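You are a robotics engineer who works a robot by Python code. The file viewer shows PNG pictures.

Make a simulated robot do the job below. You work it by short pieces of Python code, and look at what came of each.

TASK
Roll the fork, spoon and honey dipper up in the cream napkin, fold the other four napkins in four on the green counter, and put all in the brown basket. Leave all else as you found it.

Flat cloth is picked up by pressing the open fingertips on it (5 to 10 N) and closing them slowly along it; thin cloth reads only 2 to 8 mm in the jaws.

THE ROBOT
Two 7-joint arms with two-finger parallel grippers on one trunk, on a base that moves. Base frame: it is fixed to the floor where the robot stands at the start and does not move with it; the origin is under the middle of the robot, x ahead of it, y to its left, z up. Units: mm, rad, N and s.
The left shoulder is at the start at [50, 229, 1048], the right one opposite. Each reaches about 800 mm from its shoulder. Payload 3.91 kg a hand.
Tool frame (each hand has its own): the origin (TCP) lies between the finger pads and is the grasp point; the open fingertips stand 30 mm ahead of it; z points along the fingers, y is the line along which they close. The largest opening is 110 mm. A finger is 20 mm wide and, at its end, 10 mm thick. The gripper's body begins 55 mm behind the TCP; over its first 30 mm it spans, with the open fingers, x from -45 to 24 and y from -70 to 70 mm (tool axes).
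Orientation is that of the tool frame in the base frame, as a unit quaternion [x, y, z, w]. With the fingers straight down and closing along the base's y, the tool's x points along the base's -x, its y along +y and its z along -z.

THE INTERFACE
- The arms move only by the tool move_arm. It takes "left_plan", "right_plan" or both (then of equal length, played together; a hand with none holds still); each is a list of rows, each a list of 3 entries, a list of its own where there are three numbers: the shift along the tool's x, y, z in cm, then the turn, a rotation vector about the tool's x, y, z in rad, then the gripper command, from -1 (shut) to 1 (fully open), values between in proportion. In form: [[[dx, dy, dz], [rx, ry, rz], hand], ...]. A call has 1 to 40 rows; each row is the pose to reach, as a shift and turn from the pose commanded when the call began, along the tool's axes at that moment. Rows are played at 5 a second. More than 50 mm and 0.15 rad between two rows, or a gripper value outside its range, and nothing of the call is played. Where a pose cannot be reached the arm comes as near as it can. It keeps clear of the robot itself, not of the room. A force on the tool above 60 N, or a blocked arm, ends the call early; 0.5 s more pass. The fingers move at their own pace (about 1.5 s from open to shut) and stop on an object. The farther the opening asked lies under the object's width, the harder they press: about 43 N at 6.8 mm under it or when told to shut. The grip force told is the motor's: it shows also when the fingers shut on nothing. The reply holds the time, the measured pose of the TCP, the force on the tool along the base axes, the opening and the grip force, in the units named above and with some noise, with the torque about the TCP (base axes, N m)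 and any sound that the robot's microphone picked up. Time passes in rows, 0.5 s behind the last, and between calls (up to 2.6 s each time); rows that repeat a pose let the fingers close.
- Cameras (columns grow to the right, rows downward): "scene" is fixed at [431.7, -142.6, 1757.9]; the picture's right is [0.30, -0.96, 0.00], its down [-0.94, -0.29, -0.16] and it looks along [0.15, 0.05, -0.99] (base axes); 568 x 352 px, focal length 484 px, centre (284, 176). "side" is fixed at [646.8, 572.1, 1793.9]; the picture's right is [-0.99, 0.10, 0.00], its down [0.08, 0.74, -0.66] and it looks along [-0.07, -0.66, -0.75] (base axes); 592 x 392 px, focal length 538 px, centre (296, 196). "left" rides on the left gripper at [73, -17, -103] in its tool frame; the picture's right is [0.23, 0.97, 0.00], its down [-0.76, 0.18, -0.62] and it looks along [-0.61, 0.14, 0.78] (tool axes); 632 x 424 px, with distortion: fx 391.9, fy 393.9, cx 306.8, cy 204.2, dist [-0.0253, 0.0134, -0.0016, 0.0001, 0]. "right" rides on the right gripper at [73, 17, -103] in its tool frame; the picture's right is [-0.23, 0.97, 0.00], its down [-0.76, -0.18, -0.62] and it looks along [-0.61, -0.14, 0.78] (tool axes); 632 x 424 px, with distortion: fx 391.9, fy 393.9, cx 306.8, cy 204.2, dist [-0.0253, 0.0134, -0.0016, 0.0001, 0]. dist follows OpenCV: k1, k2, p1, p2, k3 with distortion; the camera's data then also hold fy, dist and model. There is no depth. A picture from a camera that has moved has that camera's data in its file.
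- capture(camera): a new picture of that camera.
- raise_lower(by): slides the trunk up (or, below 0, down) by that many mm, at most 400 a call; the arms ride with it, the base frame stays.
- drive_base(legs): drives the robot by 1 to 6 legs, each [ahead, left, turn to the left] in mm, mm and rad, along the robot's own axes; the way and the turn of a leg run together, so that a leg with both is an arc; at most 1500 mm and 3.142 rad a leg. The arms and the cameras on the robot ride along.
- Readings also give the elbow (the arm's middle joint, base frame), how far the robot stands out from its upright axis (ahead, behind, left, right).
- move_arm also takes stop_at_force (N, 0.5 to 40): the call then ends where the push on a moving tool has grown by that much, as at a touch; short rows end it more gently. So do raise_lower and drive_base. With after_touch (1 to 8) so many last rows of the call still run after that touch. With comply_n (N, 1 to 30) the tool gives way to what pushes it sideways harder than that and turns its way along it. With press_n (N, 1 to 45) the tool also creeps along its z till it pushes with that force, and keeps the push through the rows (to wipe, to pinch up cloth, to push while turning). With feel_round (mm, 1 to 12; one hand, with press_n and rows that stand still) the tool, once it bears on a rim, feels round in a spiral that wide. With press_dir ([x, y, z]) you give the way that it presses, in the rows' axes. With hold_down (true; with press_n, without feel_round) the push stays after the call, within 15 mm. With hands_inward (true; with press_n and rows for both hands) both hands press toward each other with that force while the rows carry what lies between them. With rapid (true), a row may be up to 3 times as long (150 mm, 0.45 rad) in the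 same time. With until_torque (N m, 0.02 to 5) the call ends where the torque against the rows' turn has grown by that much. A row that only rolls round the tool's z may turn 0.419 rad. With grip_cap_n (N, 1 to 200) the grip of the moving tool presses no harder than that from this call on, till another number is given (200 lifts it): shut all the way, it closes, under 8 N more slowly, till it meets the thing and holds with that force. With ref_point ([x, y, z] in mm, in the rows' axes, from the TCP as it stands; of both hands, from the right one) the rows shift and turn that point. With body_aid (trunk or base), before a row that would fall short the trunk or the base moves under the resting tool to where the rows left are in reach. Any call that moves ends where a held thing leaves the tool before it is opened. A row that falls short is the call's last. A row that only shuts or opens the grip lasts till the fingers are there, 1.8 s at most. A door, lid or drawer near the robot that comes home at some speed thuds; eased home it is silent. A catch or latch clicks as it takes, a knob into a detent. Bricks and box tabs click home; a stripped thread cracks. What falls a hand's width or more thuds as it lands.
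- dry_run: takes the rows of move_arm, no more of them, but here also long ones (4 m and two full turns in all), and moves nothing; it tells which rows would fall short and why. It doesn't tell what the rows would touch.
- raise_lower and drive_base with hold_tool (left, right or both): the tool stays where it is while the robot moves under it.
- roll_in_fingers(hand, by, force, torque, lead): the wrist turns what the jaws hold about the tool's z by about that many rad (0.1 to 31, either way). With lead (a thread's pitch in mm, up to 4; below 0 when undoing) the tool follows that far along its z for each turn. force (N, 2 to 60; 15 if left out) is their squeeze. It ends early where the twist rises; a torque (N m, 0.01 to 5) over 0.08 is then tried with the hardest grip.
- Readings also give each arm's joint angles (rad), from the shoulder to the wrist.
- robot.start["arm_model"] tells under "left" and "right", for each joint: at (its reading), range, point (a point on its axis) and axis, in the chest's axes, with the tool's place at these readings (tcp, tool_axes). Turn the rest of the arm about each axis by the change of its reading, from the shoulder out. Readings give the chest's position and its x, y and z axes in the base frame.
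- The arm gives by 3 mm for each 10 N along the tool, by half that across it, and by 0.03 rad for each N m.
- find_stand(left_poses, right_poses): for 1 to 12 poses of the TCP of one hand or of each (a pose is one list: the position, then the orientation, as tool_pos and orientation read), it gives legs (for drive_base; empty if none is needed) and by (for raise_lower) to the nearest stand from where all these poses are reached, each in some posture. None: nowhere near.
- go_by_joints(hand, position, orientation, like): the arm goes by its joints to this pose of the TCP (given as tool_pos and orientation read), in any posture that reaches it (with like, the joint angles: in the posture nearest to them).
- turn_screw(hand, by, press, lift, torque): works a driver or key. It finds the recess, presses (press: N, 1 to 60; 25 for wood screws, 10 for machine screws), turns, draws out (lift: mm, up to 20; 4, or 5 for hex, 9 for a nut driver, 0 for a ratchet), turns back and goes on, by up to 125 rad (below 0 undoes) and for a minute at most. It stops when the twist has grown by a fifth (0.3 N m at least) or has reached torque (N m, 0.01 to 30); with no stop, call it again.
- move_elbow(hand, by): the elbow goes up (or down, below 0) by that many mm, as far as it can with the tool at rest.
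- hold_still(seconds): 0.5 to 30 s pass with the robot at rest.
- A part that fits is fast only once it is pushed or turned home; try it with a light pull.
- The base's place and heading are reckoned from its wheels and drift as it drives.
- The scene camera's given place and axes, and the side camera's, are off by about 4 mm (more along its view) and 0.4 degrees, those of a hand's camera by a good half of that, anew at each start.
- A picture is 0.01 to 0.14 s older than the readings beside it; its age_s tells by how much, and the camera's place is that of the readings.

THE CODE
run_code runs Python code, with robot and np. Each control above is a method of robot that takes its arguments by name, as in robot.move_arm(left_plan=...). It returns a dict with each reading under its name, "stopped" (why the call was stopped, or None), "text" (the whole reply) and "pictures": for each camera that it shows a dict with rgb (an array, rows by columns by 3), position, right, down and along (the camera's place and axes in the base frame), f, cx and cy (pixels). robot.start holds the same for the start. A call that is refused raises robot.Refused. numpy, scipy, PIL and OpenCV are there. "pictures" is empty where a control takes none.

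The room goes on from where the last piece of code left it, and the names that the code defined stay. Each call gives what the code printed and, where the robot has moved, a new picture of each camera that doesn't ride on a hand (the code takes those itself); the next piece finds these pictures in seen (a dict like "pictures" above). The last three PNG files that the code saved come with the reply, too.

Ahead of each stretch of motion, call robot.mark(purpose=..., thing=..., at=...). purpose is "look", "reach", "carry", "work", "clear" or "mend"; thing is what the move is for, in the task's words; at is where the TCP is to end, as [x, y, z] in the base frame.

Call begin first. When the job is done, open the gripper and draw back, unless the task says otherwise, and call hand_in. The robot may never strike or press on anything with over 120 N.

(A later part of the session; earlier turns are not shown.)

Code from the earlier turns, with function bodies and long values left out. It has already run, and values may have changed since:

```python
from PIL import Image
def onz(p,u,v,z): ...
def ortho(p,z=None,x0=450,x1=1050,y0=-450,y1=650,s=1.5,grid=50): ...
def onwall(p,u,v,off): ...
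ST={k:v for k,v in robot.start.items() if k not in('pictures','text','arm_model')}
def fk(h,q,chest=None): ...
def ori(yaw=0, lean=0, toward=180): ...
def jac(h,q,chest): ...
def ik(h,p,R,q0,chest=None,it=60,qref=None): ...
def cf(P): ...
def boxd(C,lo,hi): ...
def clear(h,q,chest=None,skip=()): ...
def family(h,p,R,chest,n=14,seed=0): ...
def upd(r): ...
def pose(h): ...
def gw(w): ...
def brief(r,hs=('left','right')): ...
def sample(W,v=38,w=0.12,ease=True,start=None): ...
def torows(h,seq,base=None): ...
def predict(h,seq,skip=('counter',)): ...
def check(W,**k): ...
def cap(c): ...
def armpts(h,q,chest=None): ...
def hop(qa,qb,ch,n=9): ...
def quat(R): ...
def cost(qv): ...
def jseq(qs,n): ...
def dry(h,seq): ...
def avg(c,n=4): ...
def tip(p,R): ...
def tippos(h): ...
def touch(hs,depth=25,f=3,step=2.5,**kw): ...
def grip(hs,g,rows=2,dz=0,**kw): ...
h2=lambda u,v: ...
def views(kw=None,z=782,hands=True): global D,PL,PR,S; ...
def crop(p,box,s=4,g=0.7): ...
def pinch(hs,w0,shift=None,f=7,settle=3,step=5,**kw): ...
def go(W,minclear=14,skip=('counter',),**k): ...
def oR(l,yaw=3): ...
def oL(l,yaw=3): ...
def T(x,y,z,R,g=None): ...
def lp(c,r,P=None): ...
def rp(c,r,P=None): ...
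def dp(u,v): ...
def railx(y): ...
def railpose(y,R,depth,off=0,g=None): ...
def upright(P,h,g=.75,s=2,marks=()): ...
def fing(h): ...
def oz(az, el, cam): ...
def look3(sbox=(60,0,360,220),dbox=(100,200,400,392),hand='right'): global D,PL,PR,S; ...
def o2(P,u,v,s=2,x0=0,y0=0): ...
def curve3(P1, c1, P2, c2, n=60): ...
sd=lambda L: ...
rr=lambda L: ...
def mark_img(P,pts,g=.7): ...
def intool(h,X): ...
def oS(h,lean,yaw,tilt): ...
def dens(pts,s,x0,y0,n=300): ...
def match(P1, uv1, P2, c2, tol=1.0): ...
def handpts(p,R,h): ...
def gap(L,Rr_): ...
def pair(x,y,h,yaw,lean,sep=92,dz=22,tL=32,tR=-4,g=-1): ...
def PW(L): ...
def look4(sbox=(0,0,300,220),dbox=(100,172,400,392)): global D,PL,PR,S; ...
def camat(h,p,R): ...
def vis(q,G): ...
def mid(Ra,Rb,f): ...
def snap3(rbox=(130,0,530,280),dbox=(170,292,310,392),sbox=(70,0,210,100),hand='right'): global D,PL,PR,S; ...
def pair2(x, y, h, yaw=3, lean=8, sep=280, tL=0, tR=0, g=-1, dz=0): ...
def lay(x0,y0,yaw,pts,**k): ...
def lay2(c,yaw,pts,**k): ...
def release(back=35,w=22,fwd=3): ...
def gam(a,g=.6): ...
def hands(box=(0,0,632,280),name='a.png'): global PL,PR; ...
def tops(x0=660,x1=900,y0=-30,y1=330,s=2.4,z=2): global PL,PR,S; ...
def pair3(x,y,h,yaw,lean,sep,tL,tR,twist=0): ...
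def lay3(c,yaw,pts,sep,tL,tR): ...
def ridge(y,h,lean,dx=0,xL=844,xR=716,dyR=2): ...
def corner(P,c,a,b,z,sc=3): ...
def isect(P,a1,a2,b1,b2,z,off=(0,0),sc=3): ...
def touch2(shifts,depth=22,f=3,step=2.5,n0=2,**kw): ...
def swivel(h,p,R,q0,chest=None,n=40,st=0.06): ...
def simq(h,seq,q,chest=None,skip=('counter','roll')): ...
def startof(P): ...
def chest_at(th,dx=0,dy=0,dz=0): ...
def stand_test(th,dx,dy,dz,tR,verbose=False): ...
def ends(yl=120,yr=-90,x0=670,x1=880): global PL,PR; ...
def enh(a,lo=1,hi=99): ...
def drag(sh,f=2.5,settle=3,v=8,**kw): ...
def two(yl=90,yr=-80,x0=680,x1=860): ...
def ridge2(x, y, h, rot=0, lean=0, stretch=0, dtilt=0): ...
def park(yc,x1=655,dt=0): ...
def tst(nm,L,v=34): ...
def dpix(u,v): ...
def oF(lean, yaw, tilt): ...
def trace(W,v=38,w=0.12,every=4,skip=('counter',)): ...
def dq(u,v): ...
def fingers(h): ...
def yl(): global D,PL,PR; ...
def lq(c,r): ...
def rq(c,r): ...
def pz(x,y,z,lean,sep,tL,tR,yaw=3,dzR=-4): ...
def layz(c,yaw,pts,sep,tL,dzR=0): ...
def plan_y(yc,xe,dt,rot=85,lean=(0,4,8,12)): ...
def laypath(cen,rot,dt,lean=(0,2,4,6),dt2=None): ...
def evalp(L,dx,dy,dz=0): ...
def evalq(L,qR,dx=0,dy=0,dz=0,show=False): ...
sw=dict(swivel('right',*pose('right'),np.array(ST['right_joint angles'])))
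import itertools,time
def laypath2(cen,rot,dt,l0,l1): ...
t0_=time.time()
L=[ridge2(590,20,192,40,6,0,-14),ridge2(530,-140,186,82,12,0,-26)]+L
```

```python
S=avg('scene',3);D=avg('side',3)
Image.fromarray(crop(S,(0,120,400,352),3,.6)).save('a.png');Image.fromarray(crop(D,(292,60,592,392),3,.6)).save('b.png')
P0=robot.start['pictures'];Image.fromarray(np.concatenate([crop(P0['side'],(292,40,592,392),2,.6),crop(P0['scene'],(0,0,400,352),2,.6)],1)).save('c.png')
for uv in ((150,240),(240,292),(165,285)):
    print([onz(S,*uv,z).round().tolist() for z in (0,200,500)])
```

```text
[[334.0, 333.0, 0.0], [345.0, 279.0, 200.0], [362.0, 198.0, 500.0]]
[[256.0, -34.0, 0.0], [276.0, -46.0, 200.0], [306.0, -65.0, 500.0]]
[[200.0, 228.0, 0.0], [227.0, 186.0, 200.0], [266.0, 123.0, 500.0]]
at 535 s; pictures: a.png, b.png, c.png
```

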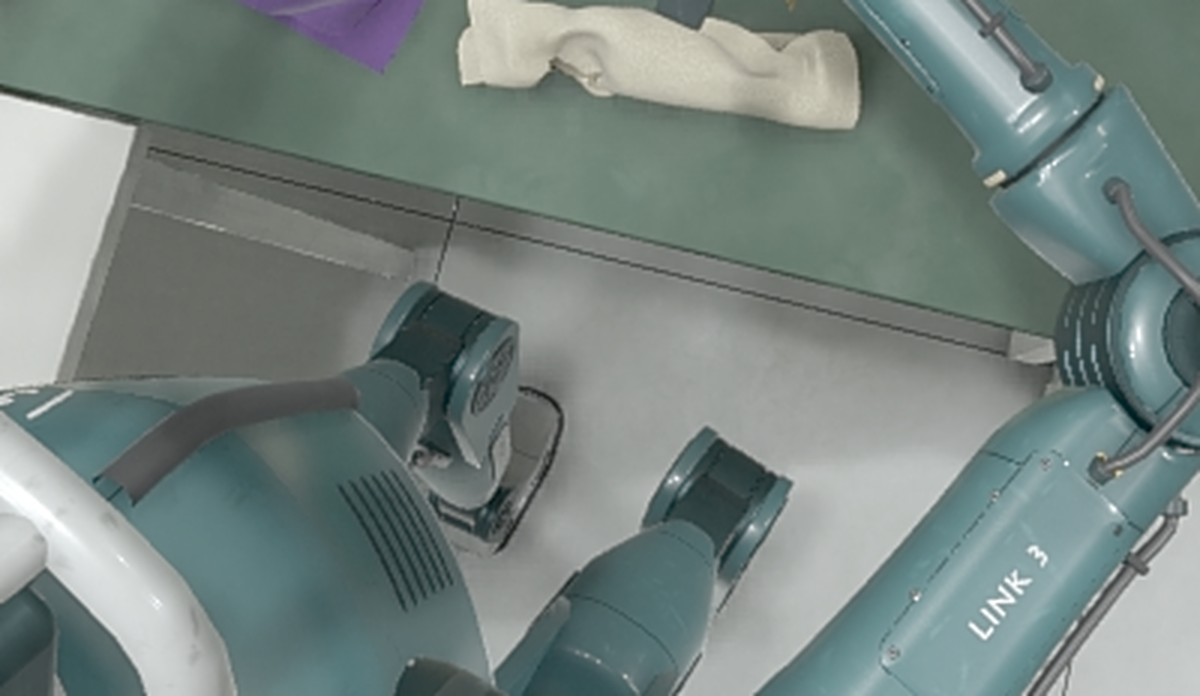

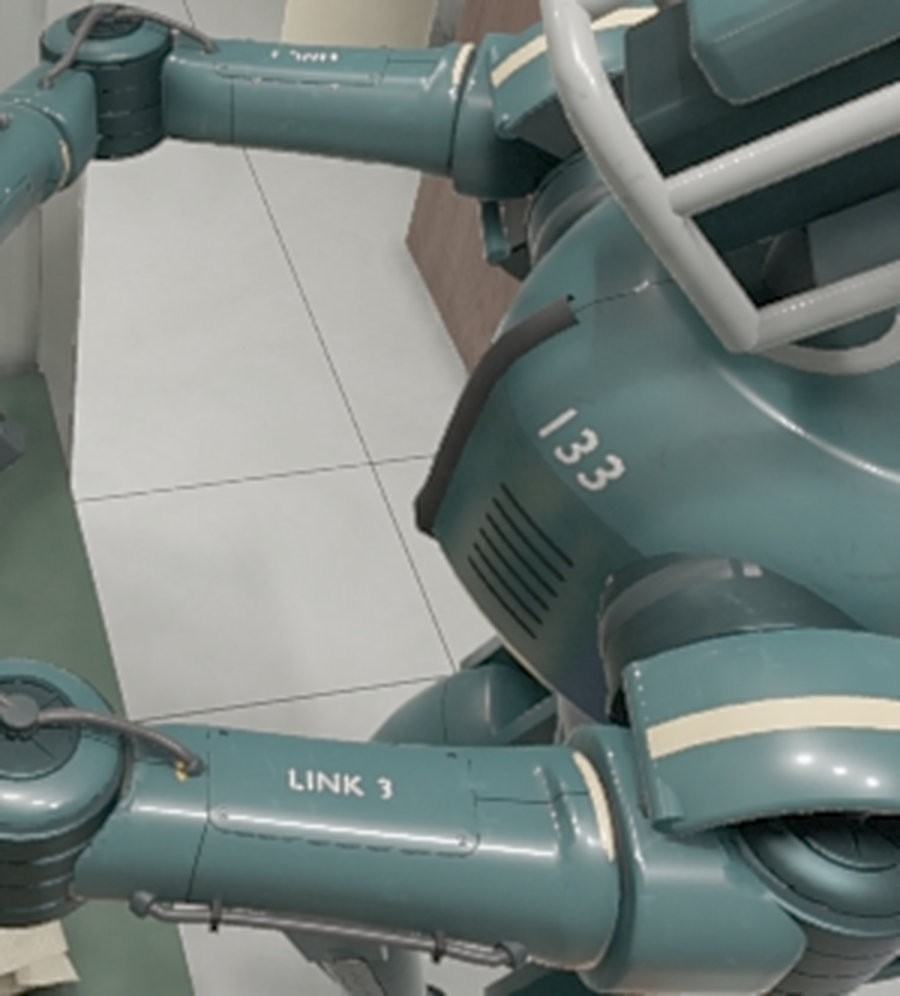

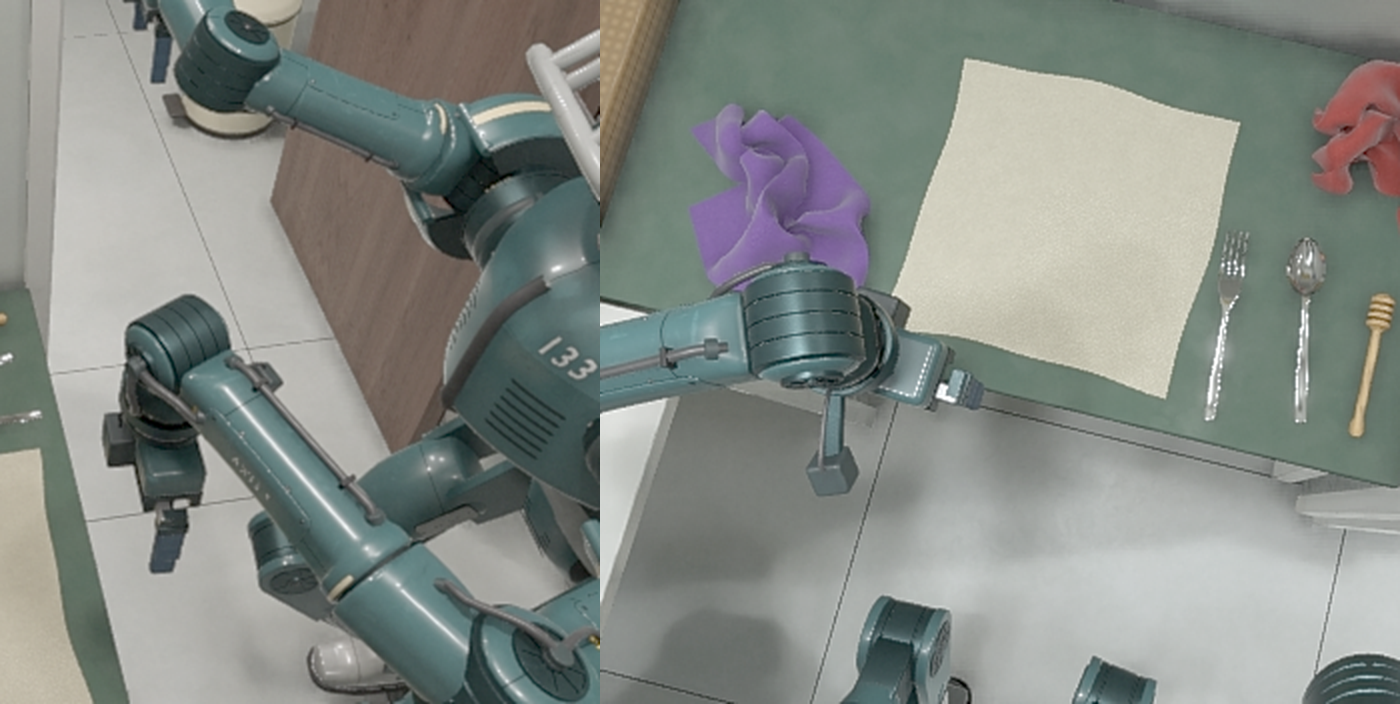

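```python
print([onz(D,*uv,0).round() for uv in ((428,141),(490,270))])
robot.mark(purpose='carry',thing='yellow napkin',at=[526,-177,970])
r=upd(robot.drive_base(legs=[[-64,-13,0]]));brief(r,['left','right']);print(ST['robot x, y, heading'],ST['chest position'])
LY=laypath2((614,-177),88,-27,13,7)
LA=[ridge2(590,20,192,40,6,0,-14),ridge2(530,-140,188,82,13,0,-27),ridge2(526,-177,160,88,13,0,-27)]
trace(PW(LA+LY[1:]),v=34,every=4)
```

```text
[array([ -198., -1298.,     0.]), array([-243., -538.,    0.])]
t 536.3 stopped None
  left [ 742.6   25.9 1001.5] z [ 0.1   0.03 -0.99] F [-2.0, -0.5, 0.2] open 1.6 gf 42.7 el [ 547.  263. 1207.] q [ 1.62  0.08 -1.69  0.89  1.58 -1.48 -1.85] (105, 'back', 'hand')
  right [624.7  -6.6 997.2] z [ 0.17  0.05 -0.98] F [2.2, 1.3, 0.6] open 2.2 gf 43.6 el [ 427. -264. 1149.] q [ 1.41  0.32 -1.39  1.59  1.3  -1.57  0.76] (54, 'frame', 'upper')
[149.1, 107.5, -0.198] [146.9, 106.4, 1194.1]
    left 3 0 [ 1.64  0.39 -1.67  1.5   1.6  -1.44 -1.16] [ 549.  359. 1213.] (176, 'rail', 'fore')
    left 7 0 [ 1.63  0.39 -1.65  1.8   1.51 -1.32 -0.41] [ 549.  360. 1211.] (235, 'rail', 'upper')
    left 11 0 [ 1.61  0.05 -1.66  1.7   1.31 -1.28  0.3 ] [ 545.  256. 1204.] (235, 'frame', 'hand')
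    left 15 0 [ 1.45 -0.03 -1.76  1.37  1.26 -1.13  0.17] [ 536.  232. 1155.] (149, 'roll', 'hand')
    left 19 0 [ 1.27 -0.2  -1.71  0.67  1.44 -1.01 -0.4 ] [ 505.  185. 1102.] (61, 'roll', 'hand')
    left 20 0 [ 1.24 -0.25 -1.7   0.55  1.46 -1.   -0.49] [ 496.  172. 1097.] (53, 'roll', 'hand')
  worst (53, 'roll', 'hand', 20)
    right 3 0 [ 1.43  0.4  -1.43  1.84  1.36 -1.66  0.54] [ 415. -286. 1157.] (43, 'frame', 'upper')
    right 7 0 [ 1.48  0.58 -1.48  2.01  1.35 -1.7   0.09] [ 384. -332. 1171.] (48, 'frame', 'upper')
    right 11 0 [ 1.5   0.97 -1.55  2.12  1.23 -1.59 -0.6 ] [ 290. -405. 1180.] (70, 'part', 'hand')
    right 15 0 [ 1.37  0.84 -1.63  1.77  1.13 -1.38 -0.82] [ 320. -384. 1148.] (40, 'frame', 'fore')
    right 19 0 [ 1.27  0.48 -1.64  1.1   1.2  -1.24 -1.11] [ 391. -306. 1109.] (35, 'part', 'hand')
    right 20 0 [ 1.26  0.44 -1.64  1.02  1.21 -1.22 -1.15] [ 397. -295. 1104.] (35, 'part', 'hand')
  worst (28, 'frame', 'fore', 17)
every row is in reach
gap 29.1
at 537 s; pictures: scene, side
```

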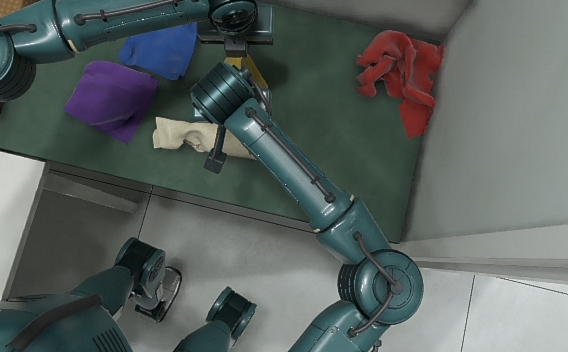

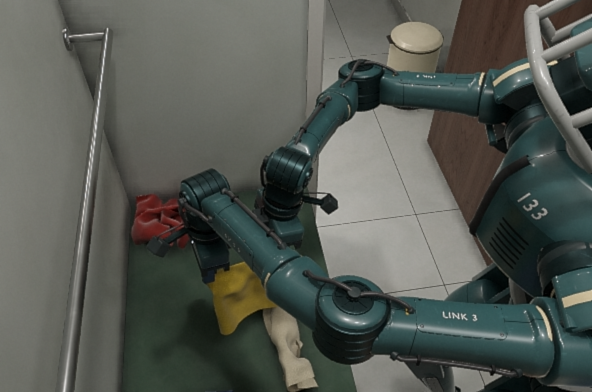

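```python
r=go(PW(LA),v=32,minclear=20)
r=upd(robot.hold_still(seconds=0.5))
PL=cap('left');PR=cap('right');S=avg('scene',2);D=avg('side',2)
Image.fromarray(np.concatenate([gam(PL['rgb']),gam(PR['rgb'])],1)).save('a.png')
Image.fromarray(np.concatenate([crop(D,(200,130,400,330),4,.7),crop(S,(240,100,440,300),4,.7)],1)).save('b.png')
```

```text
t 541.0 stopped None
  left [ 515.  -112.1  973.5] z [ 0.22 -0.25 -0.94] F [-0.2, -4.3, -0.5] open 1.6 gf 43.3 el [ 538.  228. 1188.] q [ 1.56 -0.04 -1.69  1.61  1.25 -1.27  0.39] (209, 'frame', 'hand')
  right [ 521.  -231.2  969.7] z [ 0.22 -0.17 -0.96] F [-0.1, 5.4, 1.0] open 2.2 gf 42.8 el [ 270. -414. 1172.] q [ 1.44  1.04 -1.57  2.1   1.18 -1.5  -0.74] (47, 'frame', 'hand')
  * left joints allow a turn about the tool's z of [2.967, -2.618]
  * right joints allow a turn about the tool's z of [3.84, -2.269]
at 542 s; pictures: scene, side, a.png, b.png
```

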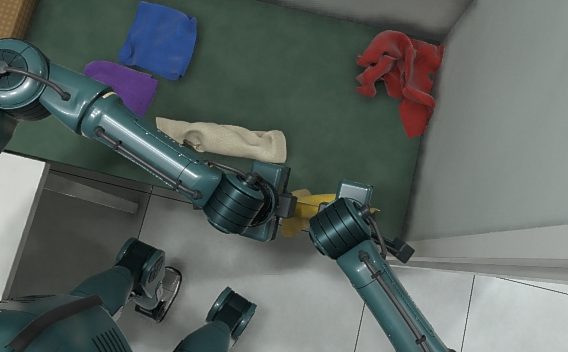

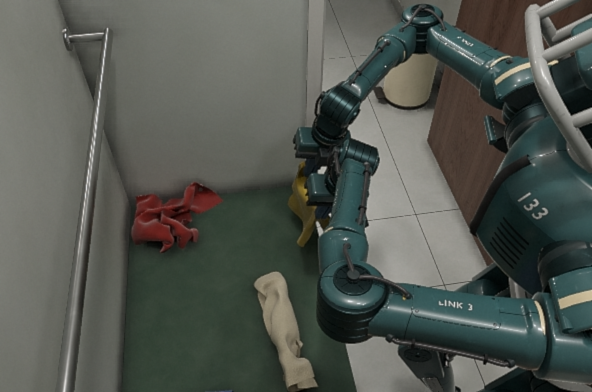

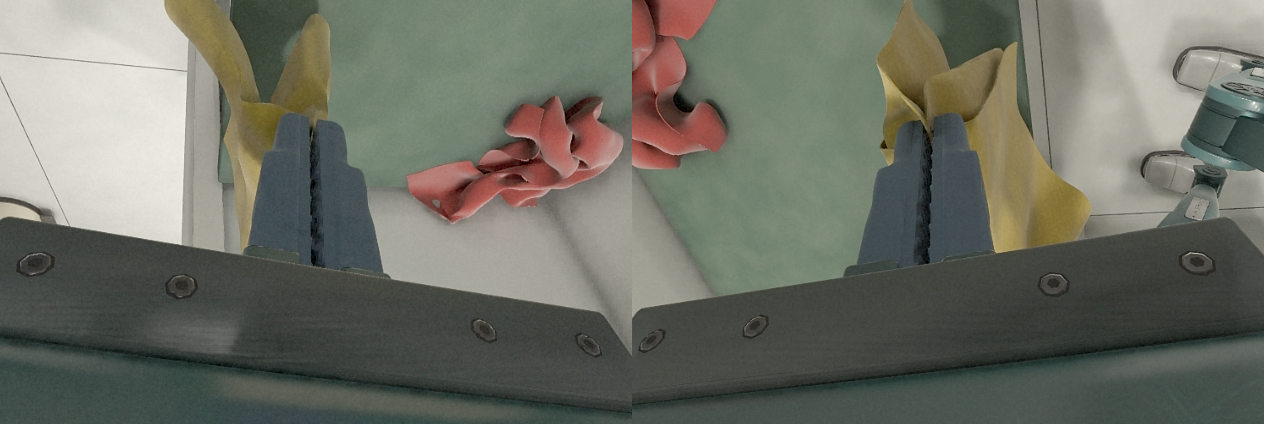

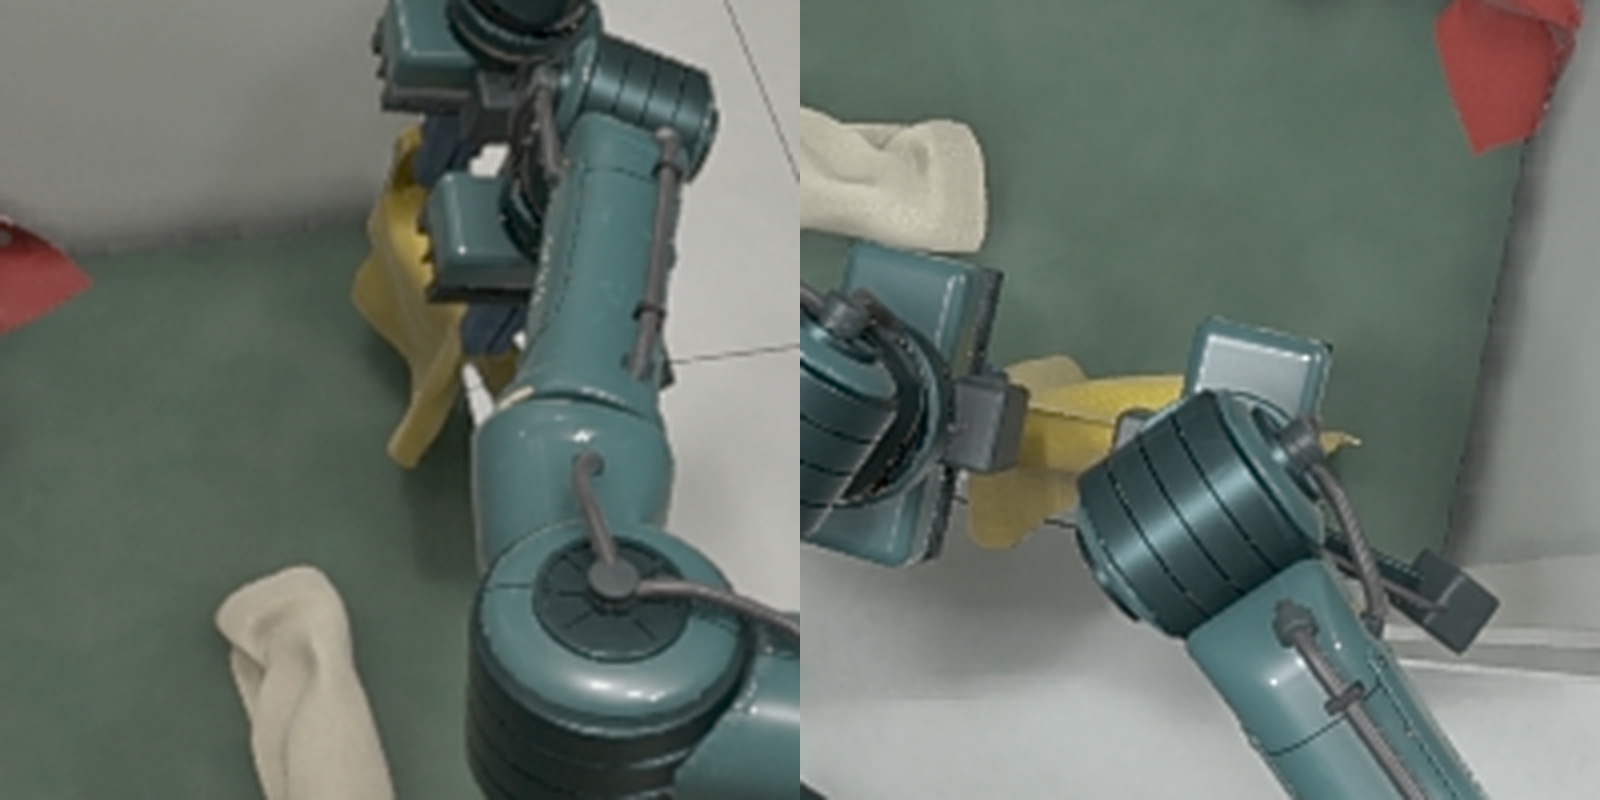

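```python
def laypath3(cen,rot,dt,l0,l1,st=0):
    a=np.radians(rot);d=np.array([np.sin(a),-np.cos(a)]);c=np.array(cen,float)
    P=lambda s,h,f: ridge2(*(c+d*s),h,rot,l0+(l1-l0)*f,st,dt)
    return [P(-84,127,0),P(-45,109,.2),P(-10,89,.4),P(35,55,.7),P(76,13,1)]
robot.mark(purpose='work',thing='yellow napkin',at=[690,-175,825])
LY=laypath3((614,-177),88,-27,13,5,-3)
r=go(PW(LY),v=20,minclear=18)
views(dict(x0=470,x1=780,y0=-340,y1=-40,s=2.8,grid=25))
```

```text
t 544.9 stopped None
  left [ 683.6 -113.1  828. ] z [ 0.09 -0.25 -0.96] F [-0.5, -4.4, 1.7] open 1.6 gf 43.0 el [ 489.  161. 1096.] q [ 1.23 -0.29 -1.63  0.45  1.47 -1.04 -0.57] (58, 'roll', 'hand')
  right [ 691.5 -233.2  824.4] z [ 0.08 -0.18 -0.98] F [-0.4, 5.0, 1.1] open 2.2 gf 42.5 el [ 402. -285. 1102.] q [ 1.25  0.41 -1.61  0.95  1.22 -1.26 -1.2 ] (35, 'part', 'hand')
  * left joints allow a turn about the tool's z of [2.443, -2.618]
  * right joints allow a turn about the tool's z of [4.363, -1.745]
at 545 s; pictures: scene, side, a.png, b.png
```

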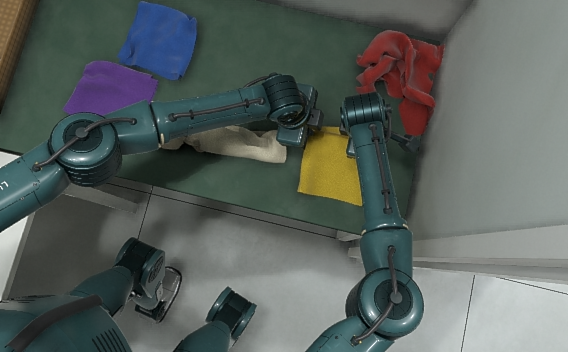

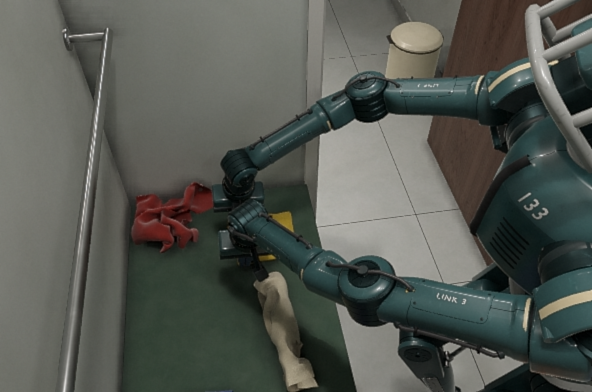

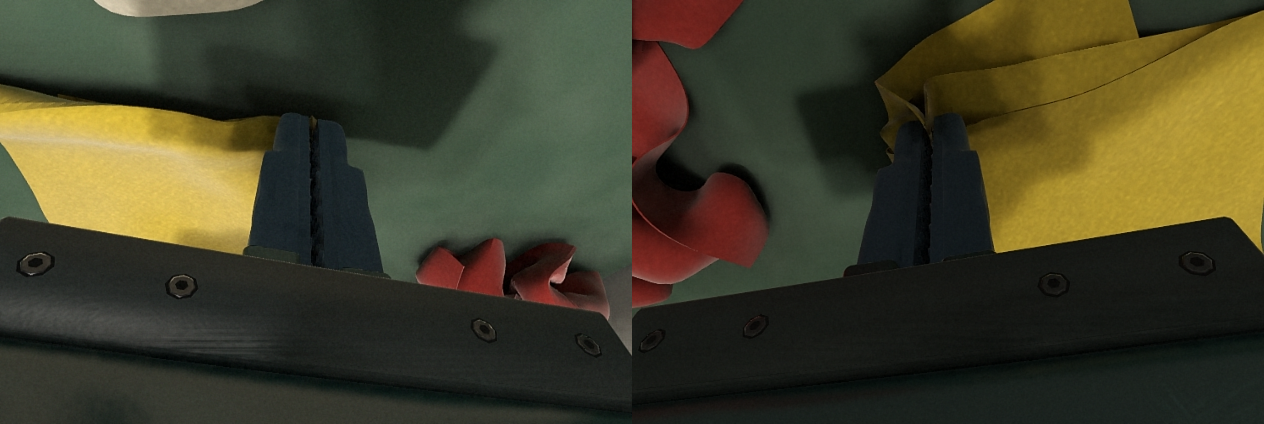

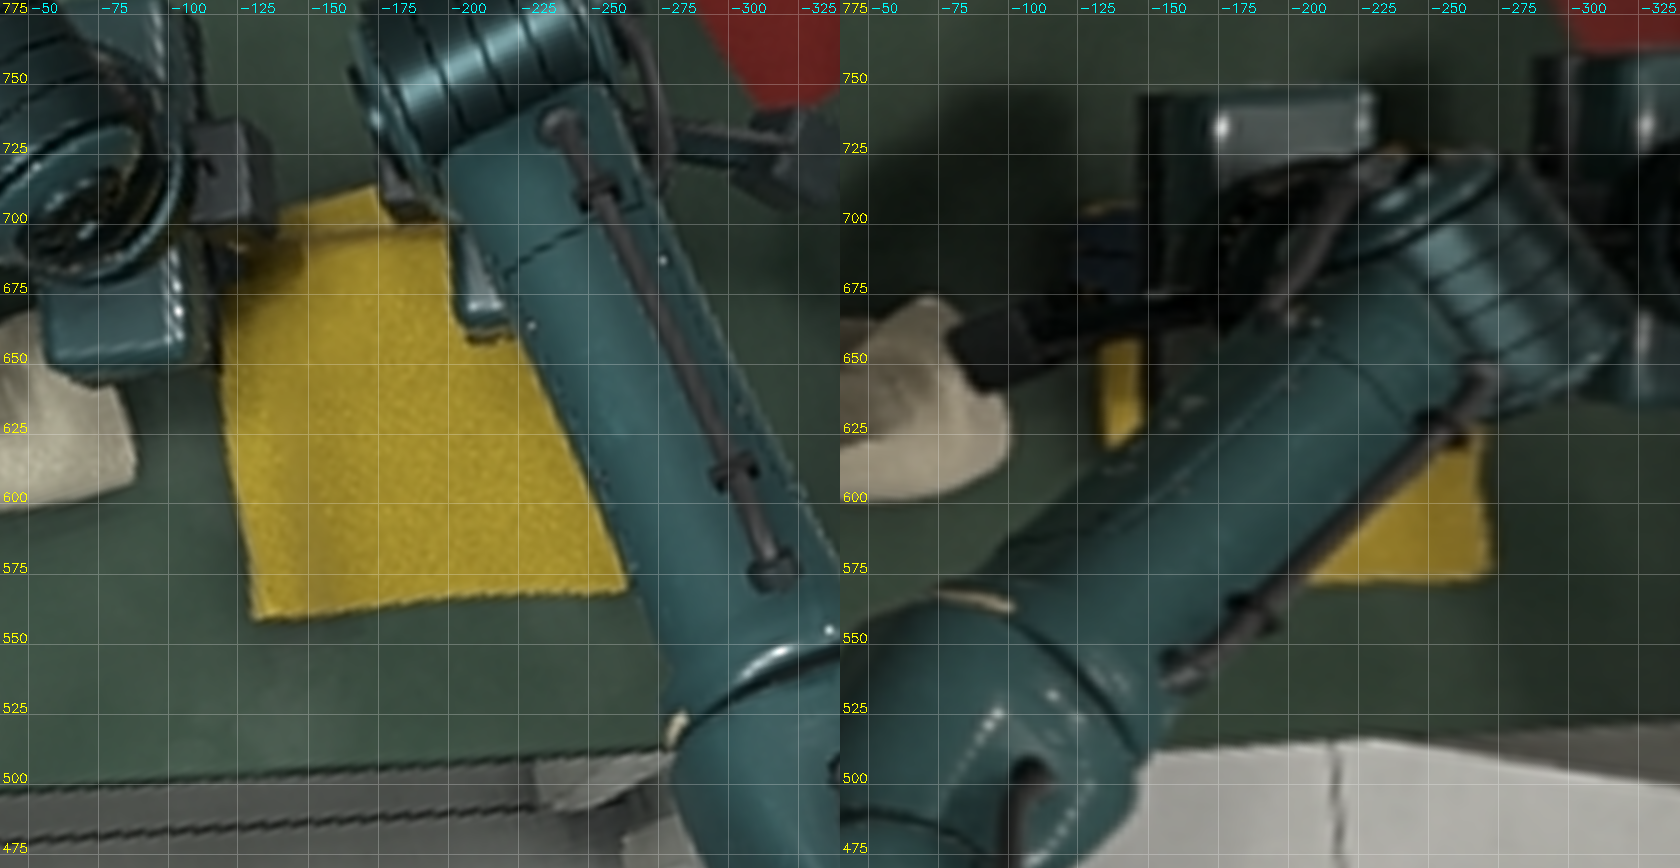

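```python
tops(520,780,-330,-80,3.2)
Image.fromarray(np.concatenate([crop(PR,(200,0,632,260),3,.55),crop(PL,(0,0,432,260),3,.55)],0)).save('c.png');print([tippos(h).round() for h in ('left','right')])
```

```text
[array([ 686., -121.,  799.]), array([ 694., -238.,  795.])]
at 545 s; pictures: a.png, b.png, c.png
```

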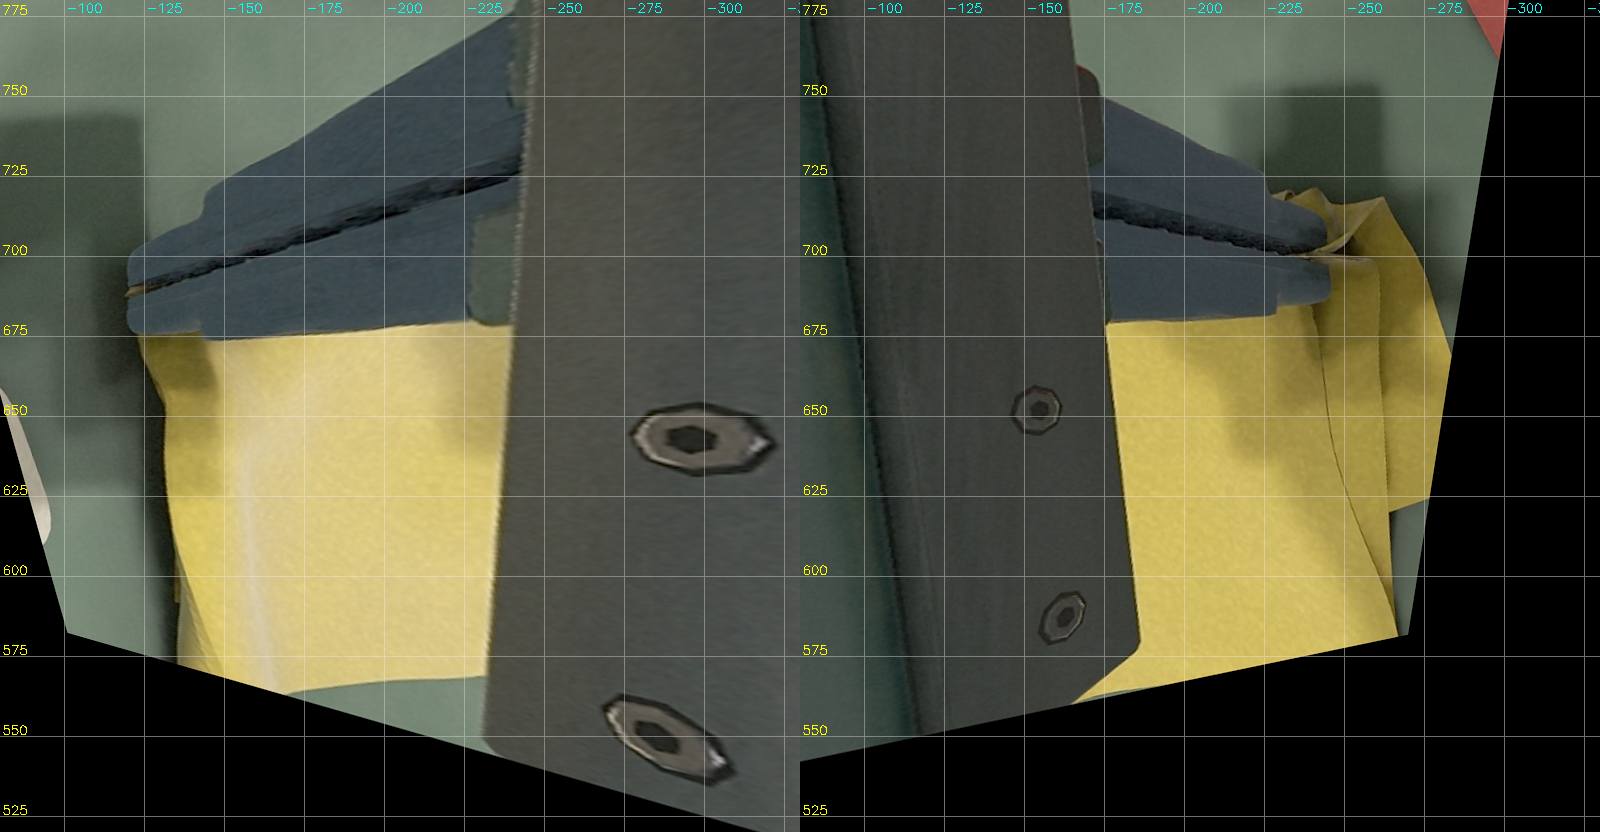

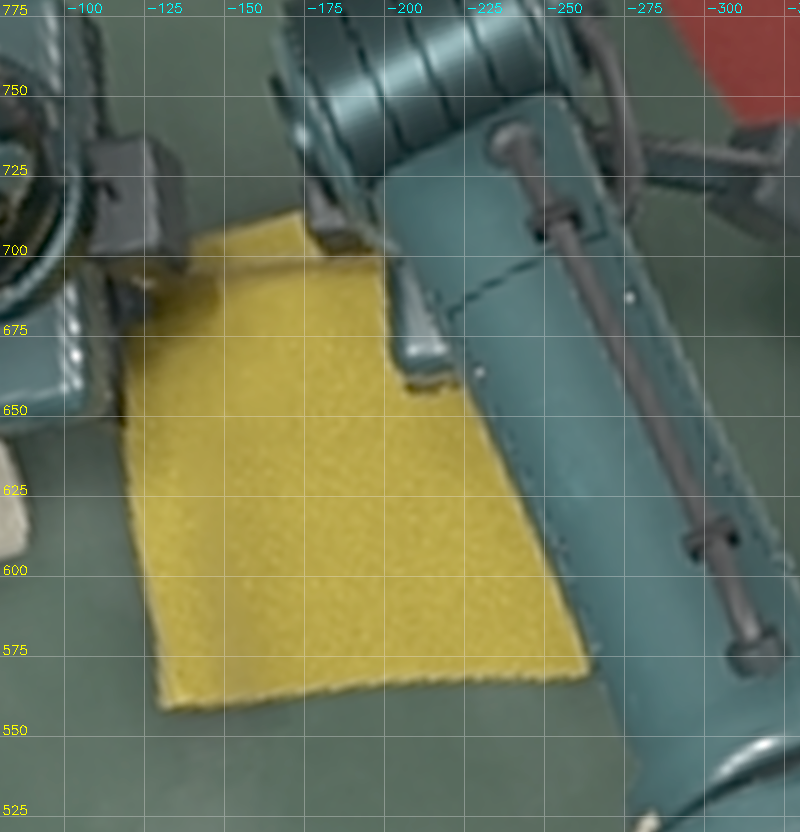

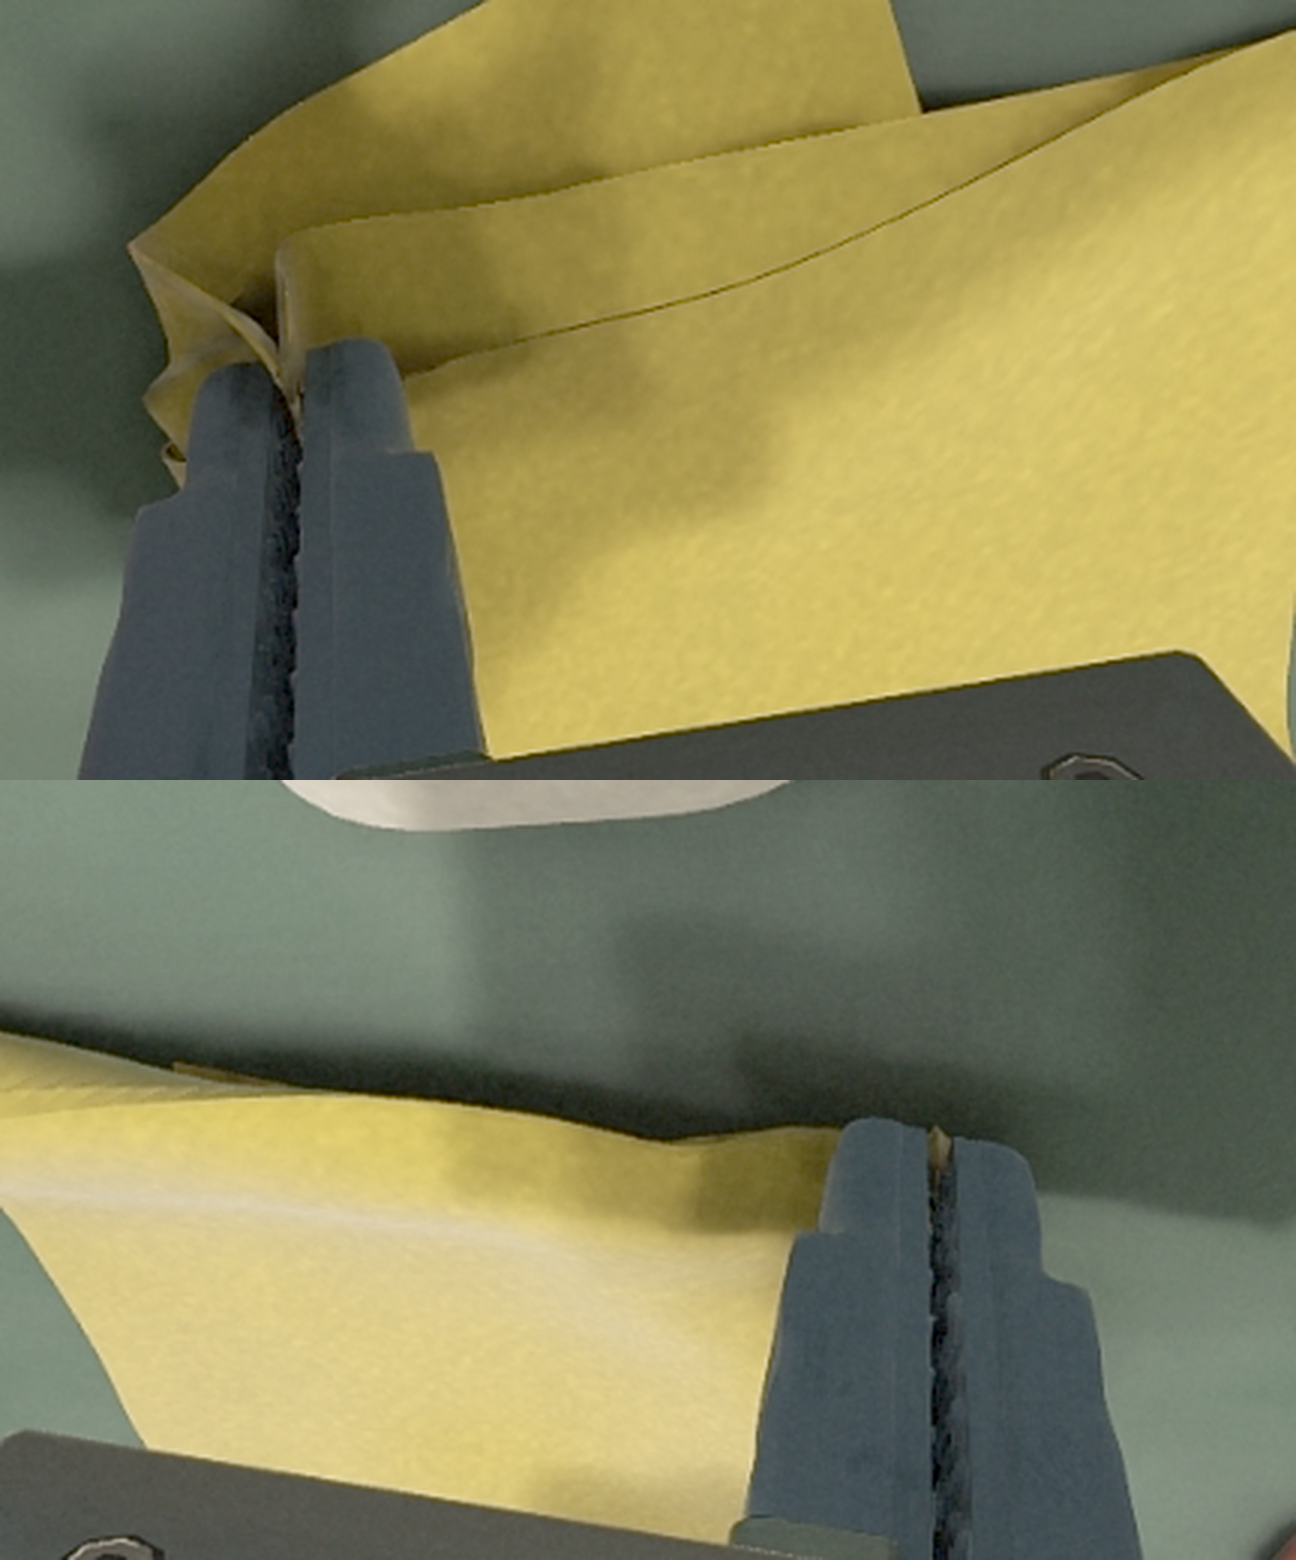

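```python
LZ=[ridge2(700,-176,52,91,9,-4,-28),ridge2(716,-174,38,94,12,-4,-29),ridge2(727,-173,13,95,13,-4,-30)]
print([[ (a[0]+a[1][:,2]*30).round(),(b[0]+b[1][:,2]*30).round()] for a,b in LZ])
trace(PW(LZ),v=16,every=1)
```

```text
[[array([ 694., -118.,  837.]), array([ 706., -234.,  833.])], [array([ 707., -117.,  823.]), array([ 725., -231.,  819.])], [array([ 717., -116.,  798.]), array([ 737., -230.,  794.])]]
    left 0 0 [ 1.26 -0.24 -1.65  0.55  1.45 -1.04 -0.5 ] [ 498.  173. 1102.] (69, 'roll', 'hand')
    left 1 0 [ 1.29 -0.2  -1.66  0.67  1.43 -1.05 -0.4 ] [ 508.  186. 1111.] (84, 'roll', 'hand')
    left 2 0 [ 1.31 -0.17 -1.67  0.72  1.4  -1.04 -0.34] [ 512.  192. 1116.] (89, 'roll', 'hand')
    left 3 0 [ 1.31 -0.17 -1.69  0.73  1.37 -1.01 -0.3 ] [ 513.  194. 1115.] (84, 'roll', 'hand')
    left 4 0 [ 1.29 -0.18 -1.71  0.7   1.34 -0.97 -0.27] [ 510.  191. 1110.] (71, 'roll', 'hand')
    left 5 0 [ 1.27 -0.2  -1.71  0.65  1.34 -0.94 -0.29] [ 506.  186. 1103.] (58, 'roll', 'hand')
    left 6 0 [ 1.25 -0.22 -1.71  0.6   1.33 -0.91 -0.31] [ 501.  181. 1098.] (48, 'roll', 'hand')
    left 7 0 [ 1.24 -0.23 -1.71  0.57  1.33 -0.9  -0.32] [ 499.  179. 1095.] (43, 'roll', 'hand')
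  worst (43, 'roll', 'hand', 7)
    right 0 0 [ 1.27  0.43 -1.6   1.    1.21 -1.28 -1.18] [ 401. -291. 1108.] (36, 'part', 'hand')
    right 1 0 [ 1.3   0.45 -1.6   1.05  1.2  -1.29 -1.17] [ 399. -298. 1116.] (38, 'part', 'hand')
    right 2 0 [ 1.31  0.46 -1.6   1.08  1.19 -1.28 -1.17] [ 398. -300. 1120.] (40, 'part', 'hand')
    right 3 0 [ 1.3   0.45 -1.61  1.06  1.17 -1.24 -1.18] [ 400. -297. 1118.] (41, 'part', 'hand')
    right 4 0 [ 1.29  0.42 -1.61  1.01  1.15 -1.18 -1.21] [ 403. -289. 1112.] (42, 'part', 'hand')
    right 5 0 [ 1.27  0.38 -1.61  0.95  1.14 -1.15 -1.23] [ 407. -279. 1106.] (43, 'part', 'hand')
    right 6 0 [ 1.25  0.36 -1.62  0.9   1.13 -1.12 -1.25] [ 409. -272. 1101.] (43, 'part', 'hand')
    right 7 0 [ 1.25  0.35 -1.62  0.88  1.12 -1.11 -1.25] [ 410. -270. 1099.] (44, 'part', 'hand')
  worst (36, 'part', 'hand', 0)
every row is in reach
gap 28.9
at 545 s; pictures: scene, side
```

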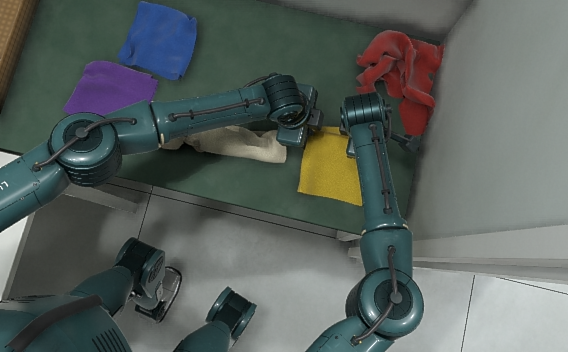

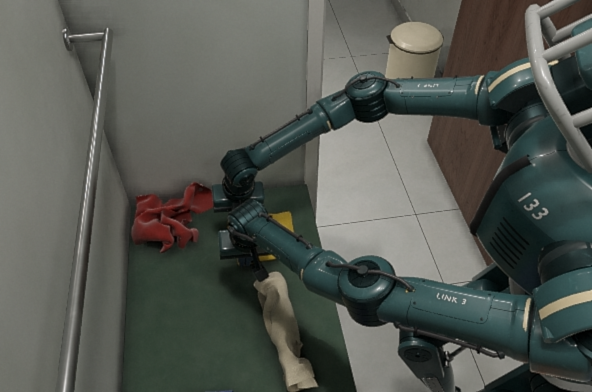

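```python
LZ=[ridge2(700,-179,55,91,9,-4,-28),ridge2(715,-180,40,93,11,-4,-30),ridge2(726,-180,13,94,12,-4,-31)]
robot.mark(purpose='work',thing='yellow napkin',at=[720,-175,825])
r=go(PW(LZ),v=14,minclear=18)
tops(540,800,-330,-80,3.2)
Image.fromarray(np.concatenate([crop(PR,(200,0,632,260),3,.55),crop(PL,(0,0,432,260),3,.55)],0)).save('c.png');print([tippos(h).round() for h in ('left','right')])
```

```text
t 547.2 stopped None
  left [ 710.5 -114.   826.9] z [ 0.24 -0.29 -0.93] F [-0.7, -3.8, 2.7] open 1.6 gf 42.9 el [ 494.  171. 1092.] q [ 1.22 -0.25 -1.65  0.51  1.34 -0.9  -0.4 ] (45, 'roll', 'hand')
  right [ 727.7 -231.3  822.4] z [ 0.23 -0.22 -0.95] F [-0.7, 5.1, 1.2] open 2.2 gf 42.7 el [ 411. -269. 1100.] q [ 1.25  0.35 -1.63  0.86  1.13 -1.12 -1.25] (39, 'part', 'hand')
  * left joints allow a turn about the tool's z of [2.618, -2.443]
  * right joints allow a turn about the tool's z of [4.363, -1.745]
[array([ 718., -123.,  799.]), array([ 735., -238.,  794.])]
at 547 s; pictures: scene, side, a.png, b.png, c.png
```

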